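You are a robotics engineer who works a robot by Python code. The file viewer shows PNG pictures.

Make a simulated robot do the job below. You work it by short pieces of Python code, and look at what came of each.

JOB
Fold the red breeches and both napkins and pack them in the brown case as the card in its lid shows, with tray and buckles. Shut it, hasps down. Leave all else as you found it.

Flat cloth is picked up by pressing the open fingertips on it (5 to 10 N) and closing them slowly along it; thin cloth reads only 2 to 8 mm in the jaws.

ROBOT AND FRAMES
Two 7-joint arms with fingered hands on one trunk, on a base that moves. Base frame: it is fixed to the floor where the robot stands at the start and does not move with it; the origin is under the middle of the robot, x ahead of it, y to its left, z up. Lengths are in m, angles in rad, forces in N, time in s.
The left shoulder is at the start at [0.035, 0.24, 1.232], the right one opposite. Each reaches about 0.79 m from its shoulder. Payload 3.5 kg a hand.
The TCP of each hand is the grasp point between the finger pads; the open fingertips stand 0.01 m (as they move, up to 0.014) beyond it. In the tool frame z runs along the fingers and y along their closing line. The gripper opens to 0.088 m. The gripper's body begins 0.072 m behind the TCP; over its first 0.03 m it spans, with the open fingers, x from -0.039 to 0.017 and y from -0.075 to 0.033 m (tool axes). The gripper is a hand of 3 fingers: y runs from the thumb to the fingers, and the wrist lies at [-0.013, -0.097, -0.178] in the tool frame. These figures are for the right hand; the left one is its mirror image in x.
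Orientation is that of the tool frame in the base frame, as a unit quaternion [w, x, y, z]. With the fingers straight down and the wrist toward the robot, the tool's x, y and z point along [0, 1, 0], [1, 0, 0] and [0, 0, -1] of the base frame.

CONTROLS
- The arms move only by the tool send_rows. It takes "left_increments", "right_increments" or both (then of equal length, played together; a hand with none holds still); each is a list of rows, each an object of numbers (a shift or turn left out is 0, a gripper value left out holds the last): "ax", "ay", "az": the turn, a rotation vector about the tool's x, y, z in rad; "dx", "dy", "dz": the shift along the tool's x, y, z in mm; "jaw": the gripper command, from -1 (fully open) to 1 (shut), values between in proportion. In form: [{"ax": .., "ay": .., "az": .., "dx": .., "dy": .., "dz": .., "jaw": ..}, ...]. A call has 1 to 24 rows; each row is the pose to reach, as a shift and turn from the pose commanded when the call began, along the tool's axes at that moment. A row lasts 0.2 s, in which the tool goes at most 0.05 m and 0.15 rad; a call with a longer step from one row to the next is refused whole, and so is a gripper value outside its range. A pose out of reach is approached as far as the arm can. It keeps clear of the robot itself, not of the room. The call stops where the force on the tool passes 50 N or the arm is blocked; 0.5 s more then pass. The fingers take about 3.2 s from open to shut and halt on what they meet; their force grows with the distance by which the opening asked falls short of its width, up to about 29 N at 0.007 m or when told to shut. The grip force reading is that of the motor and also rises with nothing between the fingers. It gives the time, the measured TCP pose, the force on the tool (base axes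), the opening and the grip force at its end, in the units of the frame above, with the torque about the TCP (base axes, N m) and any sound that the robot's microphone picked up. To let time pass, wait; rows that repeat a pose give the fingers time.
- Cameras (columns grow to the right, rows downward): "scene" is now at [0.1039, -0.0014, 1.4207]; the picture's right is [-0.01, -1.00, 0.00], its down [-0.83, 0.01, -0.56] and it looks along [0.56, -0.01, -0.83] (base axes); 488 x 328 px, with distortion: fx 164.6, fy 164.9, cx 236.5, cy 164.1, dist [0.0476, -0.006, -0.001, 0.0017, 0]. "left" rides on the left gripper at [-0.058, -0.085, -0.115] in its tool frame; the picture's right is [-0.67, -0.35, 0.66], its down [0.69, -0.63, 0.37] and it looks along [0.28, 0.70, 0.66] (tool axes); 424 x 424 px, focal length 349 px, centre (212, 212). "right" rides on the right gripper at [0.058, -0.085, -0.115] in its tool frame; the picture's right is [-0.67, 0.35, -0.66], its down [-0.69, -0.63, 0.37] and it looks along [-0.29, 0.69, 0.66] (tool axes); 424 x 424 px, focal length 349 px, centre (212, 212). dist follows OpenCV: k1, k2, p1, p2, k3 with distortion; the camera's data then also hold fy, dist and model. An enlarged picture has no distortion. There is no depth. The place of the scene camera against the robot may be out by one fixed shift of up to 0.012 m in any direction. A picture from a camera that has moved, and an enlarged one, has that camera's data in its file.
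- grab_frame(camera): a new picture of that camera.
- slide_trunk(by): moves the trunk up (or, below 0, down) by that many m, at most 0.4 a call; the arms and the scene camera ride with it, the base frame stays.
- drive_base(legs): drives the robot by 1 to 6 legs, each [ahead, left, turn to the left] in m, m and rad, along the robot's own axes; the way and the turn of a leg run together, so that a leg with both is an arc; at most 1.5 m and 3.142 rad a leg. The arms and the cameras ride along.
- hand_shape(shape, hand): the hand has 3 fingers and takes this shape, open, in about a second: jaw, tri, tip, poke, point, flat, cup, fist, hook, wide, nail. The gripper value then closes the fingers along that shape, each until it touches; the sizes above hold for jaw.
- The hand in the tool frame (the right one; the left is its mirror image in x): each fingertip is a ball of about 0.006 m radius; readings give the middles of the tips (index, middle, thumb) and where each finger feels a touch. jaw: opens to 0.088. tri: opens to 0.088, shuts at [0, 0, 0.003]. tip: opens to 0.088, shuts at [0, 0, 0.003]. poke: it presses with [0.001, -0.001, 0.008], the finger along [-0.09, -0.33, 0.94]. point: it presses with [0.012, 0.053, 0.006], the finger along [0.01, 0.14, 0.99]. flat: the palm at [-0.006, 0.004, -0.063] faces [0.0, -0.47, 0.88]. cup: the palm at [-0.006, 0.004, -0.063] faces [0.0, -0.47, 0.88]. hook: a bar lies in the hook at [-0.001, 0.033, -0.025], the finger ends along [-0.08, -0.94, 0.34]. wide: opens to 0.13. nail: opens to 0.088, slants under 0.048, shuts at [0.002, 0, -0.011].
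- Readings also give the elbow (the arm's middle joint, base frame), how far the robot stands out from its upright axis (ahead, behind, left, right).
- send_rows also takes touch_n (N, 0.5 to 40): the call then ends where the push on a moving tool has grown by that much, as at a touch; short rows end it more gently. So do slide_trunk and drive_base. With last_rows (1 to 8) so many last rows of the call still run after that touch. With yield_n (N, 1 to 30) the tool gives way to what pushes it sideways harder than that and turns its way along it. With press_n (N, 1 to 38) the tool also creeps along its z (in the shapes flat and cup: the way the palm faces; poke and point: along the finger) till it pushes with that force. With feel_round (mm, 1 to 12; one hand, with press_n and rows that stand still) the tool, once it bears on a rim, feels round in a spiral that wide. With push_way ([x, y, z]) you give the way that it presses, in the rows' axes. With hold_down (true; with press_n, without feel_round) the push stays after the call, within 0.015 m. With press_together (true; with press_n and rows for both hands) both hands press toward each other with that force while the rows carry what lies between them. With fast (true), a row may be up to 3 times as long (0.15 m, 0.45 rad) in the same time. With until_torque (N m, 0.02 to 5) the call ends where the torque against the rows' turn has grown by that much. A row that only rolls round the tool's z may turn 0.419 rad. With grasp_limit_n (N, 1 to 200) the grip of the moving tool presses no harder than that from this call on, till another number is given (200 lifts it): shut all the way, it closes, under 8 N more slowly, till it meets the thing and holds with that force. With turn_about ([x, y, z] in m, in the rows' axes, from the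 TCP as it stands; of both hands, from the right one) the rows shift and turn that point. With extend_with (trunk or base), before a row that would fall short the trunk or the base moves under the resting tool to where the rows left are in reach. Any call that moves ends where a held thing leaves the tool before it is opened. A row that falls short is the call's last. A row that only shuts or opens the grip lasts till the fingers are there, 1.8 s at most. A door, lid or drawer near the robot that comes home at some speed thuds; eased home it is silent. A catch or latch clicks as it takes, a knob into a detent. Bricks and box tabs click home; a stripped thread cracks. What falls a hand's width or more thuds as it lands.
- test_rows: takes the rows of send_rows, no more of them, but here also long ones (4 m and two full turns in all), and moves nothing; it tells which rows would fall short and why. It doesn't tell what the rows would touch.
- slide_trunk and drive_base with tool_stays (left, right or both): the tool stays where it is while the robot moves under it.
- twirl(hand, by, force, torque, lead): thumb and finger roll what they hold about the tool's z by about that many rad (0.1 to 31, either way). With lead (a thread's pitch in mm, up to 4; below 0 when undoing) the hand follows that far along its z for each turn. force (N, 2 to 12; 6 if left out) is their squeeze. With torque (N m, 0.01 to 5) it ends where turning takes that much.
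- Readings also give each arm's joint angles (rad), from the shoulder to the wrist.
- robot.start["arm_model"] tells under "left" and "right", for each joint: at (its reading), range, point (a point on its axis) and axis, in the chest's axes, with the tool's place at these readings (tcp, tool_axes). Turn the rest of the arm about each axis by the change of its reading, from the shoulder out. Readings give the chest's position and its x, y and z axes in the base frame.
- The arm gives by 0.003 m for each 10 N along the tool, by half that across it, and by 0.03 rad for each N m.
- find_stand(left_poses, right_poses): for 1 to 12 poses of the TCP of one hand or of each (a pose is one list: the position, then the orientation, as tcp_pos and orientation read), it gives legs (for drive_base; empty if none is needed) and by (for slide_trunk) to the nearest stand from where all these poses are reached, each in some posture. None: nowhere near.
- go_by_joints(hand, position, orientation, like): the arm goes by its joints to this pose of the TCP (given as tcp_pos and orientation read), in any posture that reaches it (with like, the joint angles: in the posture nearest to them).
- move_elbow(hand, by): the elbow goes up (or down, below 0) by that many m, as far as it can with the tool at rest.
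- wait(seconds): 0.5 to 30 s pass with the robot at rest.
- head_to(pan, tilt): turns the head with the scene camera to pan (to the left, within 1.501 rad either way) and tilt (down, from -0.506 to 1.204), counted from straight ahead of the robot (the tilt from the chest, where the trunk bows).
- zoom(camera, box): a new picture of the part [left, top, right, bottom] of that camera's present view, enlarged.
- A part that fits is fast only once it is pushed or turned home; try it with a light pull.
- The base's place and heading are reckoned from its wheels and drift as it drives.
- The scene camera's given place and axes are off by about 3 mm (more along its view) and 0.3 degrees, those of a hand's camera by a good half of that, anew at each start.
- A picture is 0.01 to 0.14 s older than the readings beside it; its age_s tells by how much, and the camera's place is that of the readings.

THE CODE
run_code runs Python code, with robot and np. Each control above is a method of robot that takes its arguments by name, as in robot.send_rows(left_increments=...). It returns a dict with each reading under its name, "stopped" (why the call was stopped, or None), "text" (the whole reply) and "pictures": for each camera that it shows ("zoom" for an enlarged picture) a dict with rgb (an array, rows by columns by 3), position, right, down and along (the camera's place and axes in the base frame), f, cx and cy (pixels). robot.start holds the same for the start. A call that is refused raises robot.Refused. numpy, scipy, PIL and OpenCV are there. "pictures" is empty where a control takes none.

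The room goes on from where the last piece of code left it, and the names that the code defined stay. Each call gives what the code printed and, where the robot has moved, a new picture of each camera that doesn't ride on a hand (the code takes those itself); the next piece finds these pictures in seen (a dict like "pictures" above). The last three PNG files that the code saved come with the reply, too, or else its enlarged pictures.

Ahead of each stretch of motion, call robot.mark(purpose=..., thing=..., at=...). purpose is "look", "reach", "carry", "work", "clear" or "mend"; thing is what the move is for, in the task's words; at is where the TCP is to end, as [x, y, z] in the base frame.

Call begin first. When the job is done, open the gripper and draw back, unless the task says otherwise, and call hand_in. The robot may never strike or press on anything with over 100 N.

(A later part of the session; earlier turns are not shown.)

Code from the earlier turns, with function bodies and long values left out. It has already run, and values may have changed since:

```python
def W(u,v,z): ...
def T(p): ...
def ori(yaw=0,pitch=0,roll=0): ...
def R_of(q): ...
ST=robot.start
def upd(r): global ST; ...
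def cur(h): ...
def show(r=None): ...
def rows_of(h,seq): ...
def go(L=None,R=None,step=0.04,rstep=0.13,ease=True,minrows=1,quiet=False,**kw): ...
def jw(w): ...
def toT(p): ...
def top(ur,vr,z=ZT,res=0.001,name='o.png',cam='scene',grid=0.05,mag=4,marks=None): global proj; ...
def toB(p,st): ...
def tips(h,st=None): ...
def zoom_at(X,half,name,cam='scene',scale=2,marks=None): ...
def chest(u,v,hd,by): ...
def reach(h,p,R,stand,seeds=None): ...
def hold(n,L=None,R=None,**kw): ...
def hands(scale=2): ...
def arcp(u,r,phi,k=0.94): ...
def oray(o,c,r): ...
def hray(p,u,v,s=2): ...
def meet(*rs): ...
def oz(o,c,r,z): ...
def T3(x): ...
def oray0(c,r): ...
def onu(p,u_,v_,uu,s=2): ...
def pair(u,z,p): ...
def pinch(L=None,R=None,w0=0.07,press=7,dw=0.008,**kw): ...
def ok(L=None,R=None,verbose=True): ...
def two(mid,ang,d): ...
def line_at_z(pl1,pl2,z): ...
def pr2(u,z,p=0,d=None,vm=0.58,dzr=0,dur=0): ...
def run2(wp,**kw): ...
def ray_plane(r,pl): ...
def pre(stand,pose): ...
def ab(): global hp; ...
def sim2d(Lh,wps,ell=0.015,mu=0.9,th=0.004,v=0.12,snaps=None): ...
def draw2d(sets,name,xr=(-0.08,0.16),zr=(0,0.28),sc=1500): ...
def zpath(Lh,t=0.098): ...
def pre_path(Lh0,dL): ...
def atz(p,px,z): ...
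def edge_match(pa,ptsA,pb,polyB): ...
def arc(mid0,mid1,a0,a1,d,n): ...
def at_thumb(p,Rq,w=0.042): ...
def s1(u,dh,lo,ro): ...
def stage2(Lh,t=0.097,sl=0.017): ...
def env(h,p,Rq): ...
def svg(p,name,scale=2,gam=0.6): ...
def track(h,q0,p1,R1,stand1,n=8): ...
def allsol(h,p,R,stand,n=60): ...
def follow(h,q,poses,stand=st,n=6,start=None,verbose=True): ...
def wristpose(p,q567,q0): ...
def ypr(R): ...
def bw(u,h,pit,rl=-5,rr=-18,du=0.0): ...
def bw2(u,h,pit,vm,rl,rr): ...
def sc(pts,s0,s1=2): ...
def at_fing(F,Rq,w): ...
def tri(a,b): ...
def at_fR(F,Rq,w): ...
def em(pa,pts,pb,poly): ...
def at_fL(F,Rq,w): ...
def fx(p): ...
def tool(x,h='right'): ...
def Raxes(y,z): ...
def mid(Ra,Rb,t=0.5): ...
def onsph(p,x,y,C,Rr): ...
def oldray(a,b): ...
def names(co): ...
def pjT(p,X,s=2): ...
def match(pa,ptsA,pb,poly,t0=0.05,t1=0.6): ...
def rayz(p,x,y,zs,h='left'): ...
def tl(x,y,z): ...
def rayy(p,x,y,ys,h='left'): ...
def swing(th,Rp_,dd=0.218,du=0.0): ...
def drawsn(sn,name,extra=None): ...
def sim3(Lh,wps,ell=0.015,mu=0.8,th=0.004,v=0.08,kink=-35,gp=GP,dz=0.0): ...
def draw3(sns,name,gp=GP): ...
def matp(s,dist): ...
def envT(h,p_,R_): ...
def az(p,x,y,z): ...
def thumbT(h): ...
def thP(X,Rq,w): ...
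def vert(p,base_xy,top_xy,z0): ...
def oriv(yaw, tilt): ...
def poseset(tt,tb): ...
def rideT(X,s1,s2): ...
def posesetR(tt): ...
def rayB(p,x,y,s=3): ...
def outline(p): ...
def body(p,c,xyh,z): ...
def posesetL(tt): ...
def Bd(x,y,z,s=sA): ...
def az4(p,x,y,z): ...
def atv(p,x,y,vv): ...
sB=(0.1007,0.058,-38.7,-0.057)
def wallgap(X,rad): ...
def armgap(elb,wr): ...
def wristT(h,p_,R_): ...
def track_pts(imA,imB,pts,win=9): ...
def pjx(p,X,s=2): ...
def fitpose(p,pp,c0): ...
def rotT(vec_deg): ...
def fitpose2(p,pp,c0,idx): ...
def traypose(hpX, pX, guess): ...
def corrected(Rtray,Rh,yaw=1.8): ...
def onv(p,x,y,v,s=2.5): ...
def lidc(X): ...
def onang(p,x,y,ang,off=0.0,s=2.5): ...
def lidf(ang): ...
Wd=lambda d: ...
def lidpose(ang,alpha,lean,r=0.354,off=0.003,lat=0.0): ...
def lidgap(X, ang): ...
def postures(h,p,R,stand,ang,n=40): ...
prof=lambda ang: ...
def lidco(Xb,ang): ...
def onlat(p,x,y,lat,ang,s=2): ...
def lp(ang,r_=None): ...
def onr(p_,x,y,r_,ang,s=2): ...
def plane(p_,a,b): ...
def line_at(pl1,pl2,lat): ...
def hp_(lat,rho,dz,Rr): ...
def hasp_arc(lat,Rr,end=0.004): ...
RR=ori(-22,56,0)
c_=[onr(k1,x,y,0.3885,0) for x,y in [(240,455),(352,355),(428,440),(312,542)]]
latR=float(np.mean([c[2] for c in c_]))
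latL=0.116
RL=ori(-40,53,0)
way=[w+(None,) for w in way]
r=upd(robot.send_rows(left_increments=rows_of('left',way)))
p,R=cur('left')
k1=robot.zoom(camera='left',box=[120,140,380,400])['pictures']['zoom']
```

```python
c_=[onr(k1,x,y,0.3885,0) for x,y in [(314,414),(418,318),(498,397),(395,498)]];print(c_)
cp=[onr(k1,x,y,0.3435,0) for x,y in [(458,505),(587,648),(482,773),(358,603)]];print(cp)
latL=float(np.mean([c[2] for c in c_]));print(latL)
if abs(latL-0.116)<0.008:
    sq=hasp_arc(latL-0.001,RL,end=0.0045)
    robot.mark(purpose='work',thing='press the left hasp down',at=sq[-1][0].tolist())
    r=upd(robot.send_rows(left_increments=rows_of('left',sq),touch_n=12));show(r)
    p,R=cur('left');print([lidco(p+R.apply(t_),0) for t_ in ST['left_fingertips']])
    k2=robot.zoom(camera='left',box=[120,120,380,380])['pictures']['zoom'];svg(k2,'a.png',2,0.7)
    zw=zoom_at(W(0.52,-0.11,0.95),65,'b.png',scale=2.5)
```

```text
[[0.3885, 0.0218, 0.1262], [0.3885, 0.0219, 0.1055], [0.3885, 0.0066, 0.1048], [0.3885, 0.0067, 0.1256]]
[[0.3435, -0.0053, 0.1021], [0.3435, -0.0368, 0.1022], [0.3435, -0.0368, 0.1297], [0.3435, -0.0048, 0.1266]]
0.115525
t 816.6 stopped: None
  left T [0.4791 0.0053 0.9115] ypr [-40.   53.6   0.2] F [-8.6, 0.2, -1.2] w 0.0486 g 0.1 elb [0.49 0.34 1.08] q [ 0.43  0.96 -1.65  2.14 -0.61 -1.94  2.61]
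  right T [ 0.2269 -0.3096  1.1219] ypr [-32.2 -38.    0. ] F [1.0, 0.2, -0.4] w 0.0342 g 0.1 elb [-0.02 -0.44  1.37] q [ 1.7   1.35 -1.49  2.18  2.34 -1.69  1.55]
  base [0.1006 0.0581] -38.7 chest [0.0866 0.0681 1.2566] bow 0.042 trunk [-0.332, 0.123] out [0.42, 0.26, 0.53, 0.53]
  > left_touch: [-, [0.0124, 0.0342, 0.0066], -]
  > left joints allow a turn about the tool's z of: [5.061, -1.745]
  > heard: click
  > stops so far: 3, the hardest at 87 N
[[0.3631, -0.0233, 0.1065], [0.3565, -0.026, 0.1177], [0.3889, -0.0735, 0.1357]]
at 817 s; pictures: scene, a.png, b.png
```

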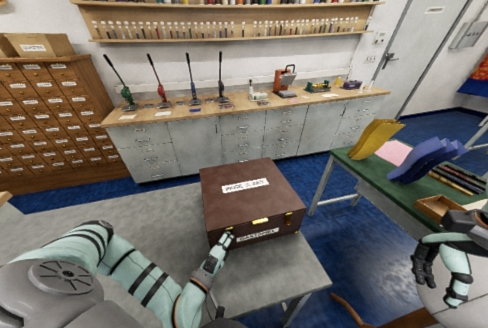

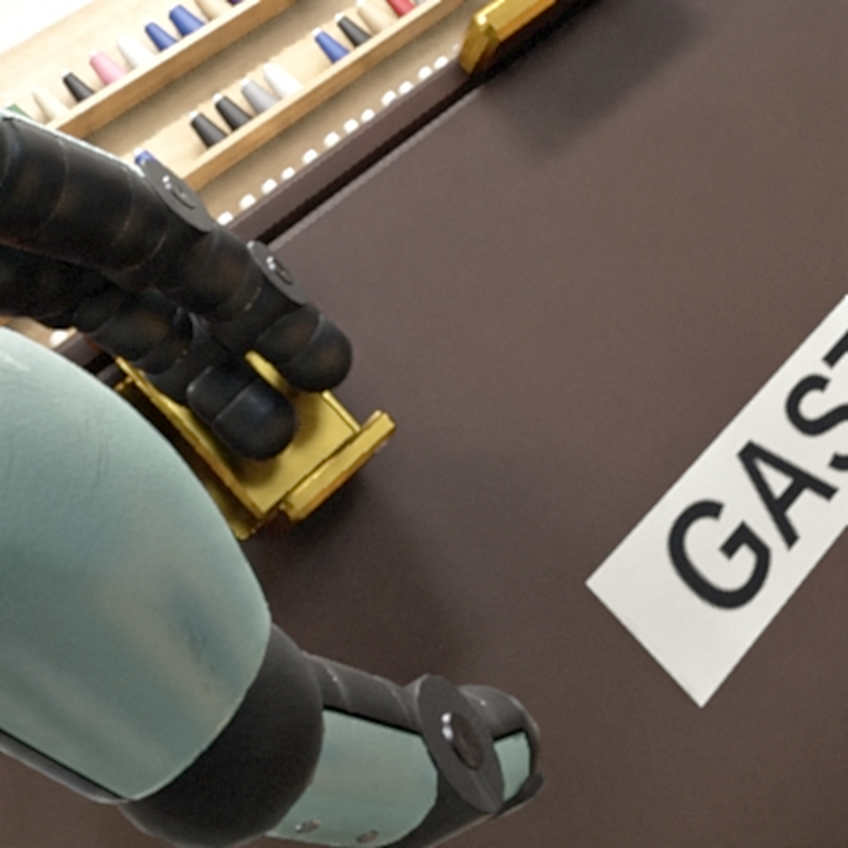

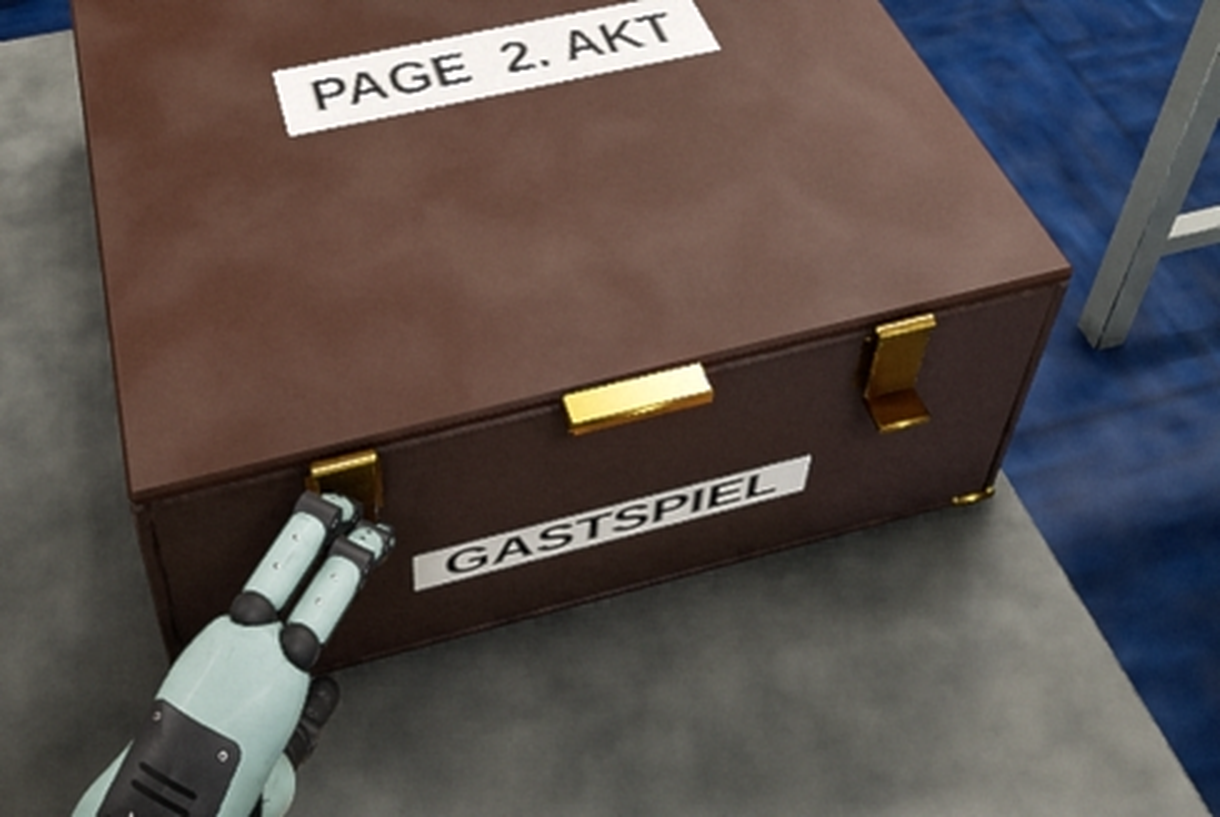

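```python
p,R=cur('left');pr,Rr_=cur('right')
Lp=[(hp_(latL+0.008,0.03,-0.012,RL)[0],RL,jw(0.055)),(W(0.43,0.09,0.935),ori(-50,53,0),-0.7),(W(0.43,0.19,0.945),ori(-58,50,0),-1.0)]
Rp=[(pr,Rr_,jw(0.045)),(pr,Rr_,-0.6),(pr,Rr_,-1.0)]
good=ok(L=Lp,R=Rp);print(good)
if good:
    robot.mark(purpose='clear',thing='brown case',at=Lp[-1][0].tolist())
    go(L=Lp,R=Rp,step=0.025)
    zw=zoom_at(W(0.56,-0.11,0.93),75,'a.png',scale=2.5)
    zL=zoom_at(W(0.505,-0.003,0.94),22,'b.png',scale=2);zR=zoom_at(W(0.51,-0.224,0.94),22,'c.png',scale=2)
```

```text
True
t 819.7 stopped: None
  left T [0.4332 0.1894 0.9441] ypr [-57.7  49.8  -0.4] F [-0.7, -1.9, -2.1] w 0.088 g 0.0 elb [0.47 0.46 1.22] q [ 0.21  1.56 -1.88  2.24 -1.29 -1.78  3.01]
  right T [ 0.2278 -0.3098  1.1216] ypr [-32.2 -38.   -0.1] F [0.1, -0.1, 1.7] w 0.0867 g 0.0 elb [-0.02 -0.44  1.36] q [ 1.7   1.35 -1.49  2.18  2.34 -1.69  1.54]
  base [0.1007 0.058 ] -38.7 chest [0.0885 0.0689 1.2565] bow 0.043 trunk [-0.332, 0.123] out [0.42, 0.25, 0.61, 0.53]
  > left joints allow a turn about the tool's z of: [1.92, 0.0]
  > right joints allow a turn about the tool's z of: [1.396, -1.222]
  > stops so far: 3, the hardest at 87 N
at 820 s; pictures: scene, a.png, b.png, c.png
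```

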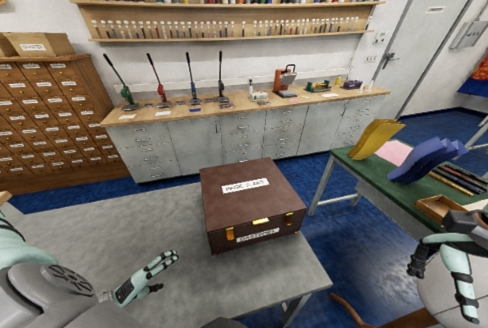

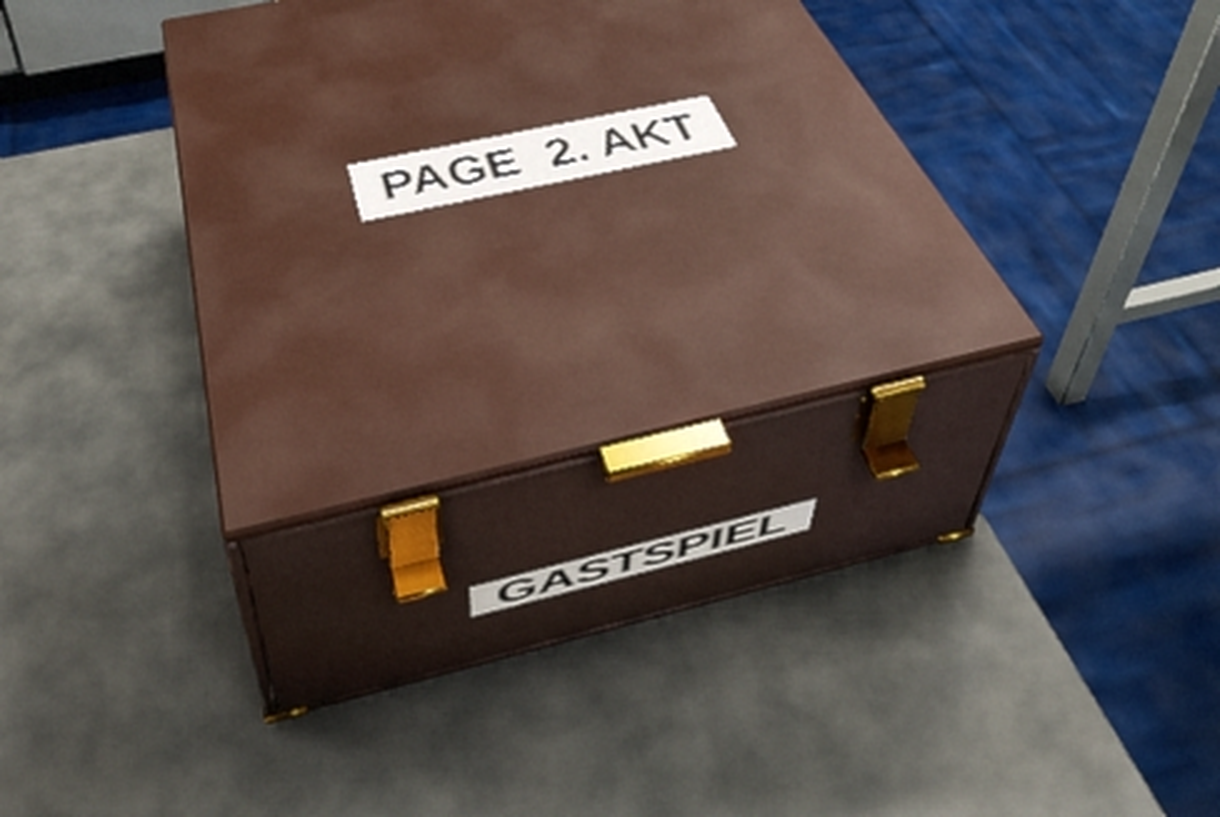

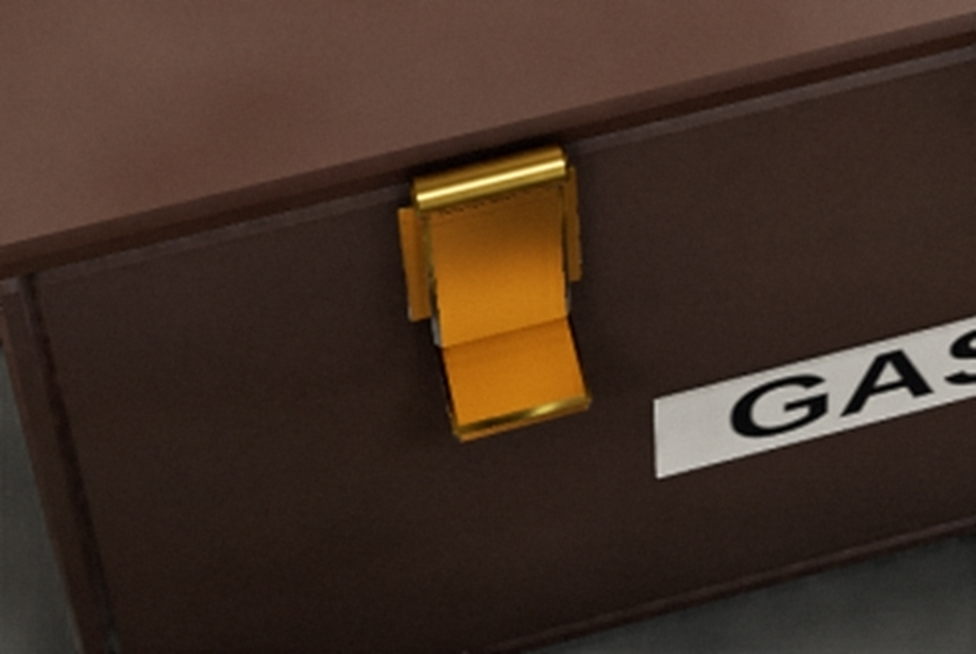

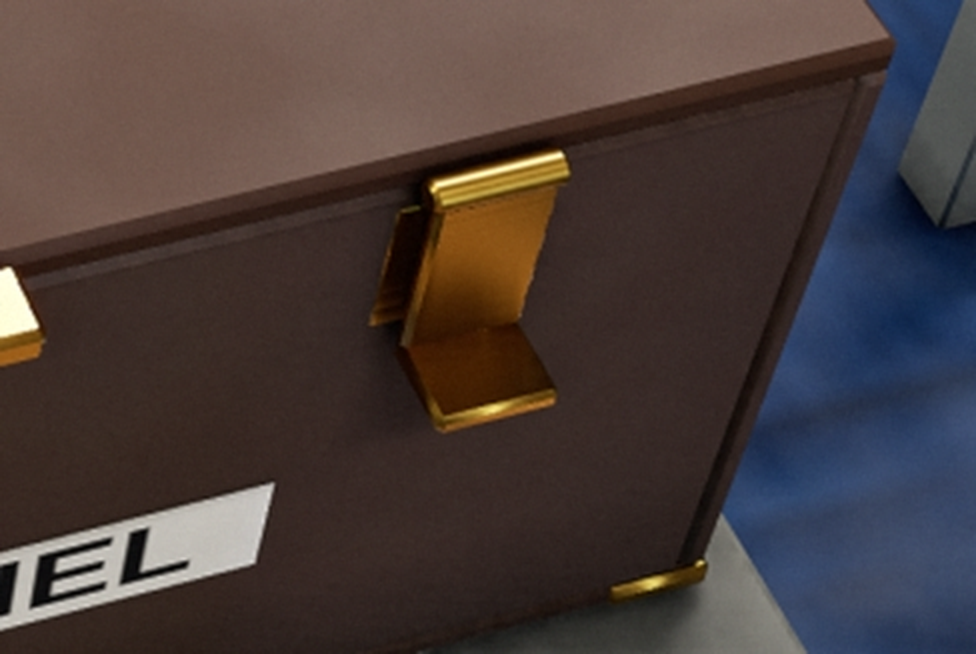

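```python
kk=robot.grab_frame(camera='left')['pictures']['left'];svg(kk,'a.png',2,0.7)
zs_=zoom_at(W(0.505,-0.003,0.94),60,'b.png',cam='left',scale=2)
b=robot.grab_frame(camera='scene')['pictures']['scene'];svg(b,'c.png',2.5,0.9)
```

```text
at 820 s; pictures: a.png, b.png, c.png
```

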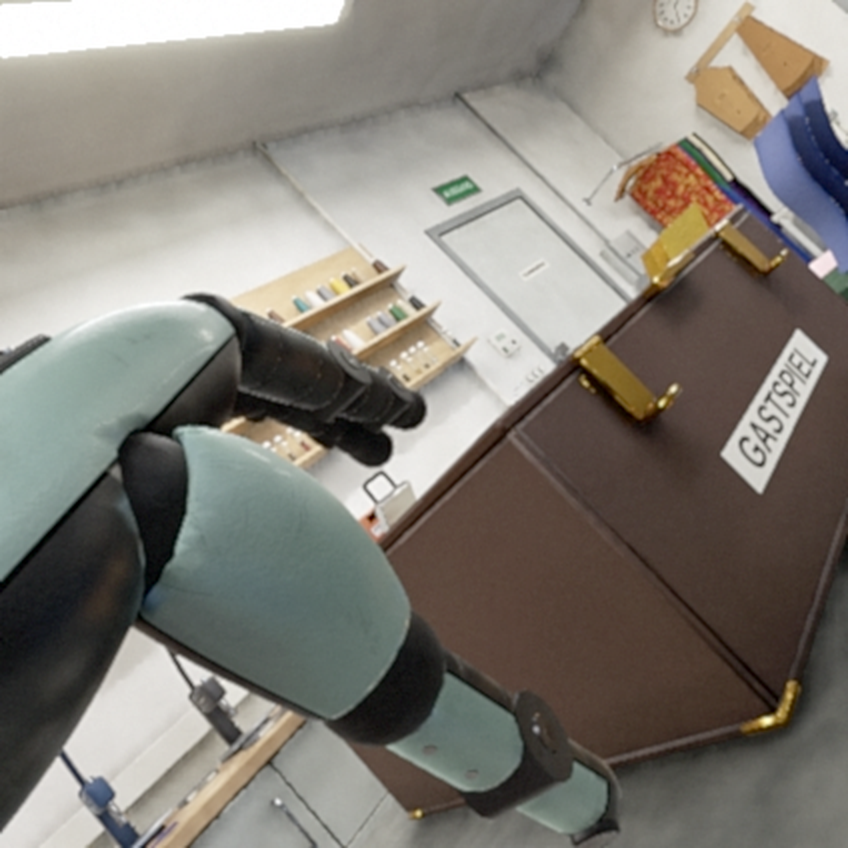

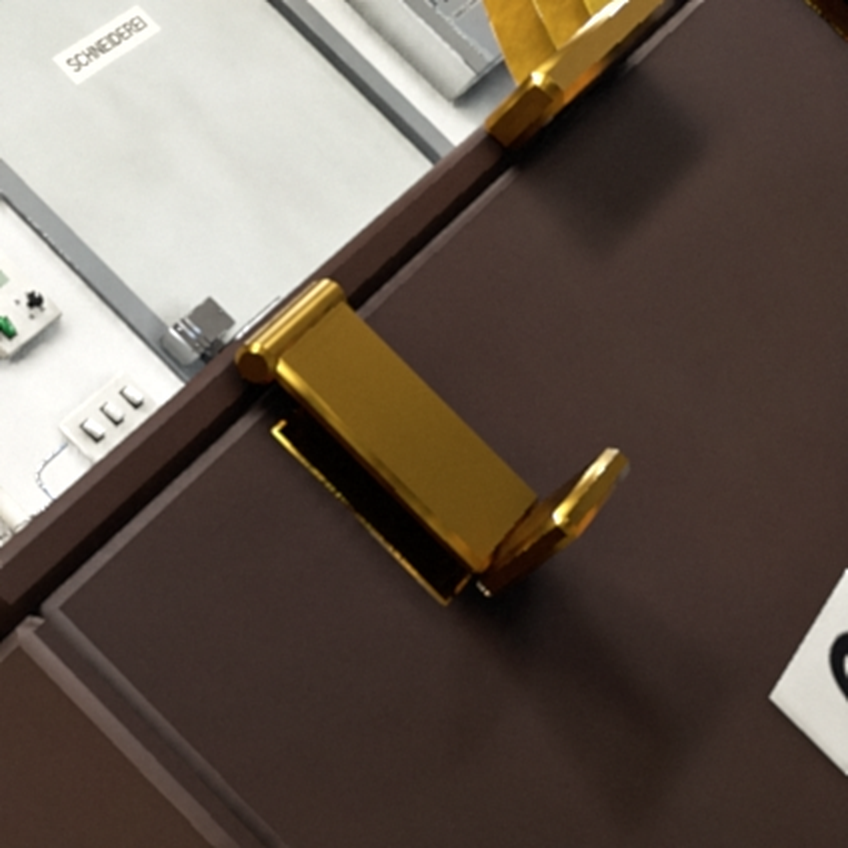

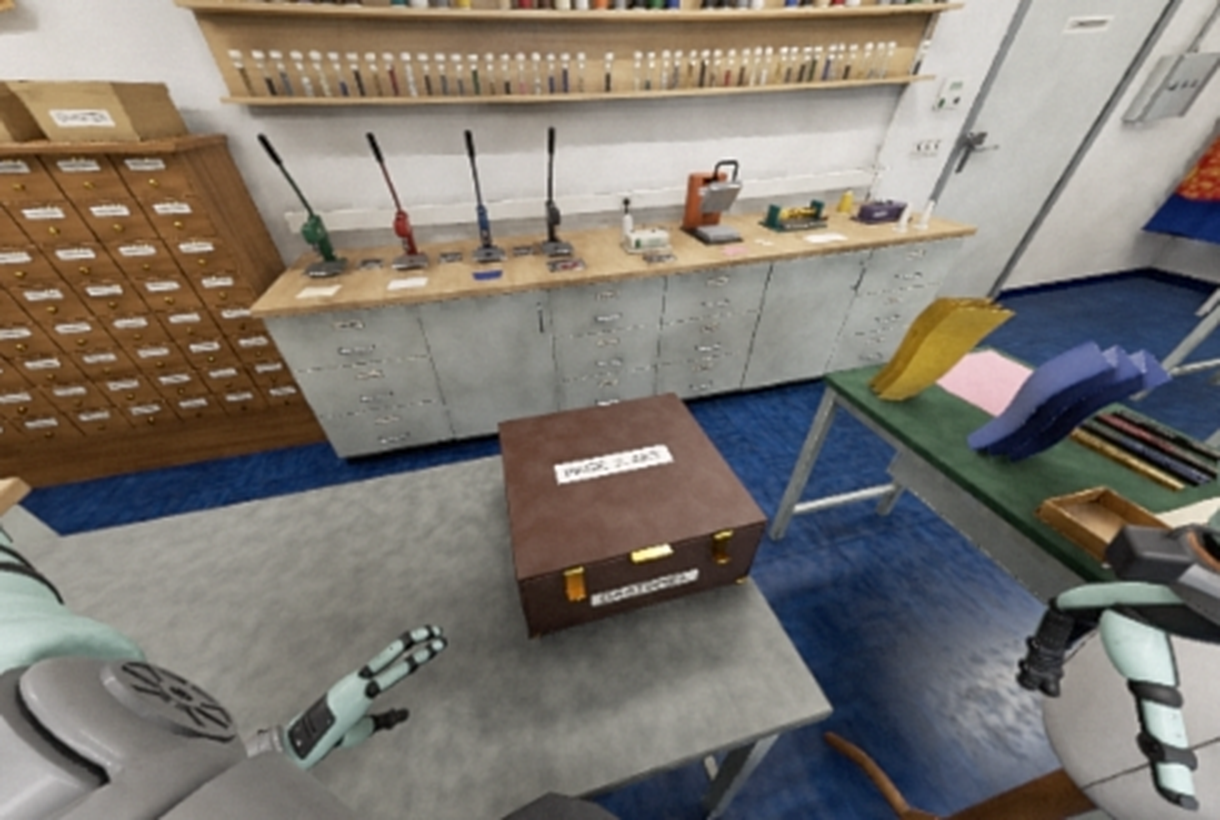

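Request:
hand_in()

```text
Handed in.
```

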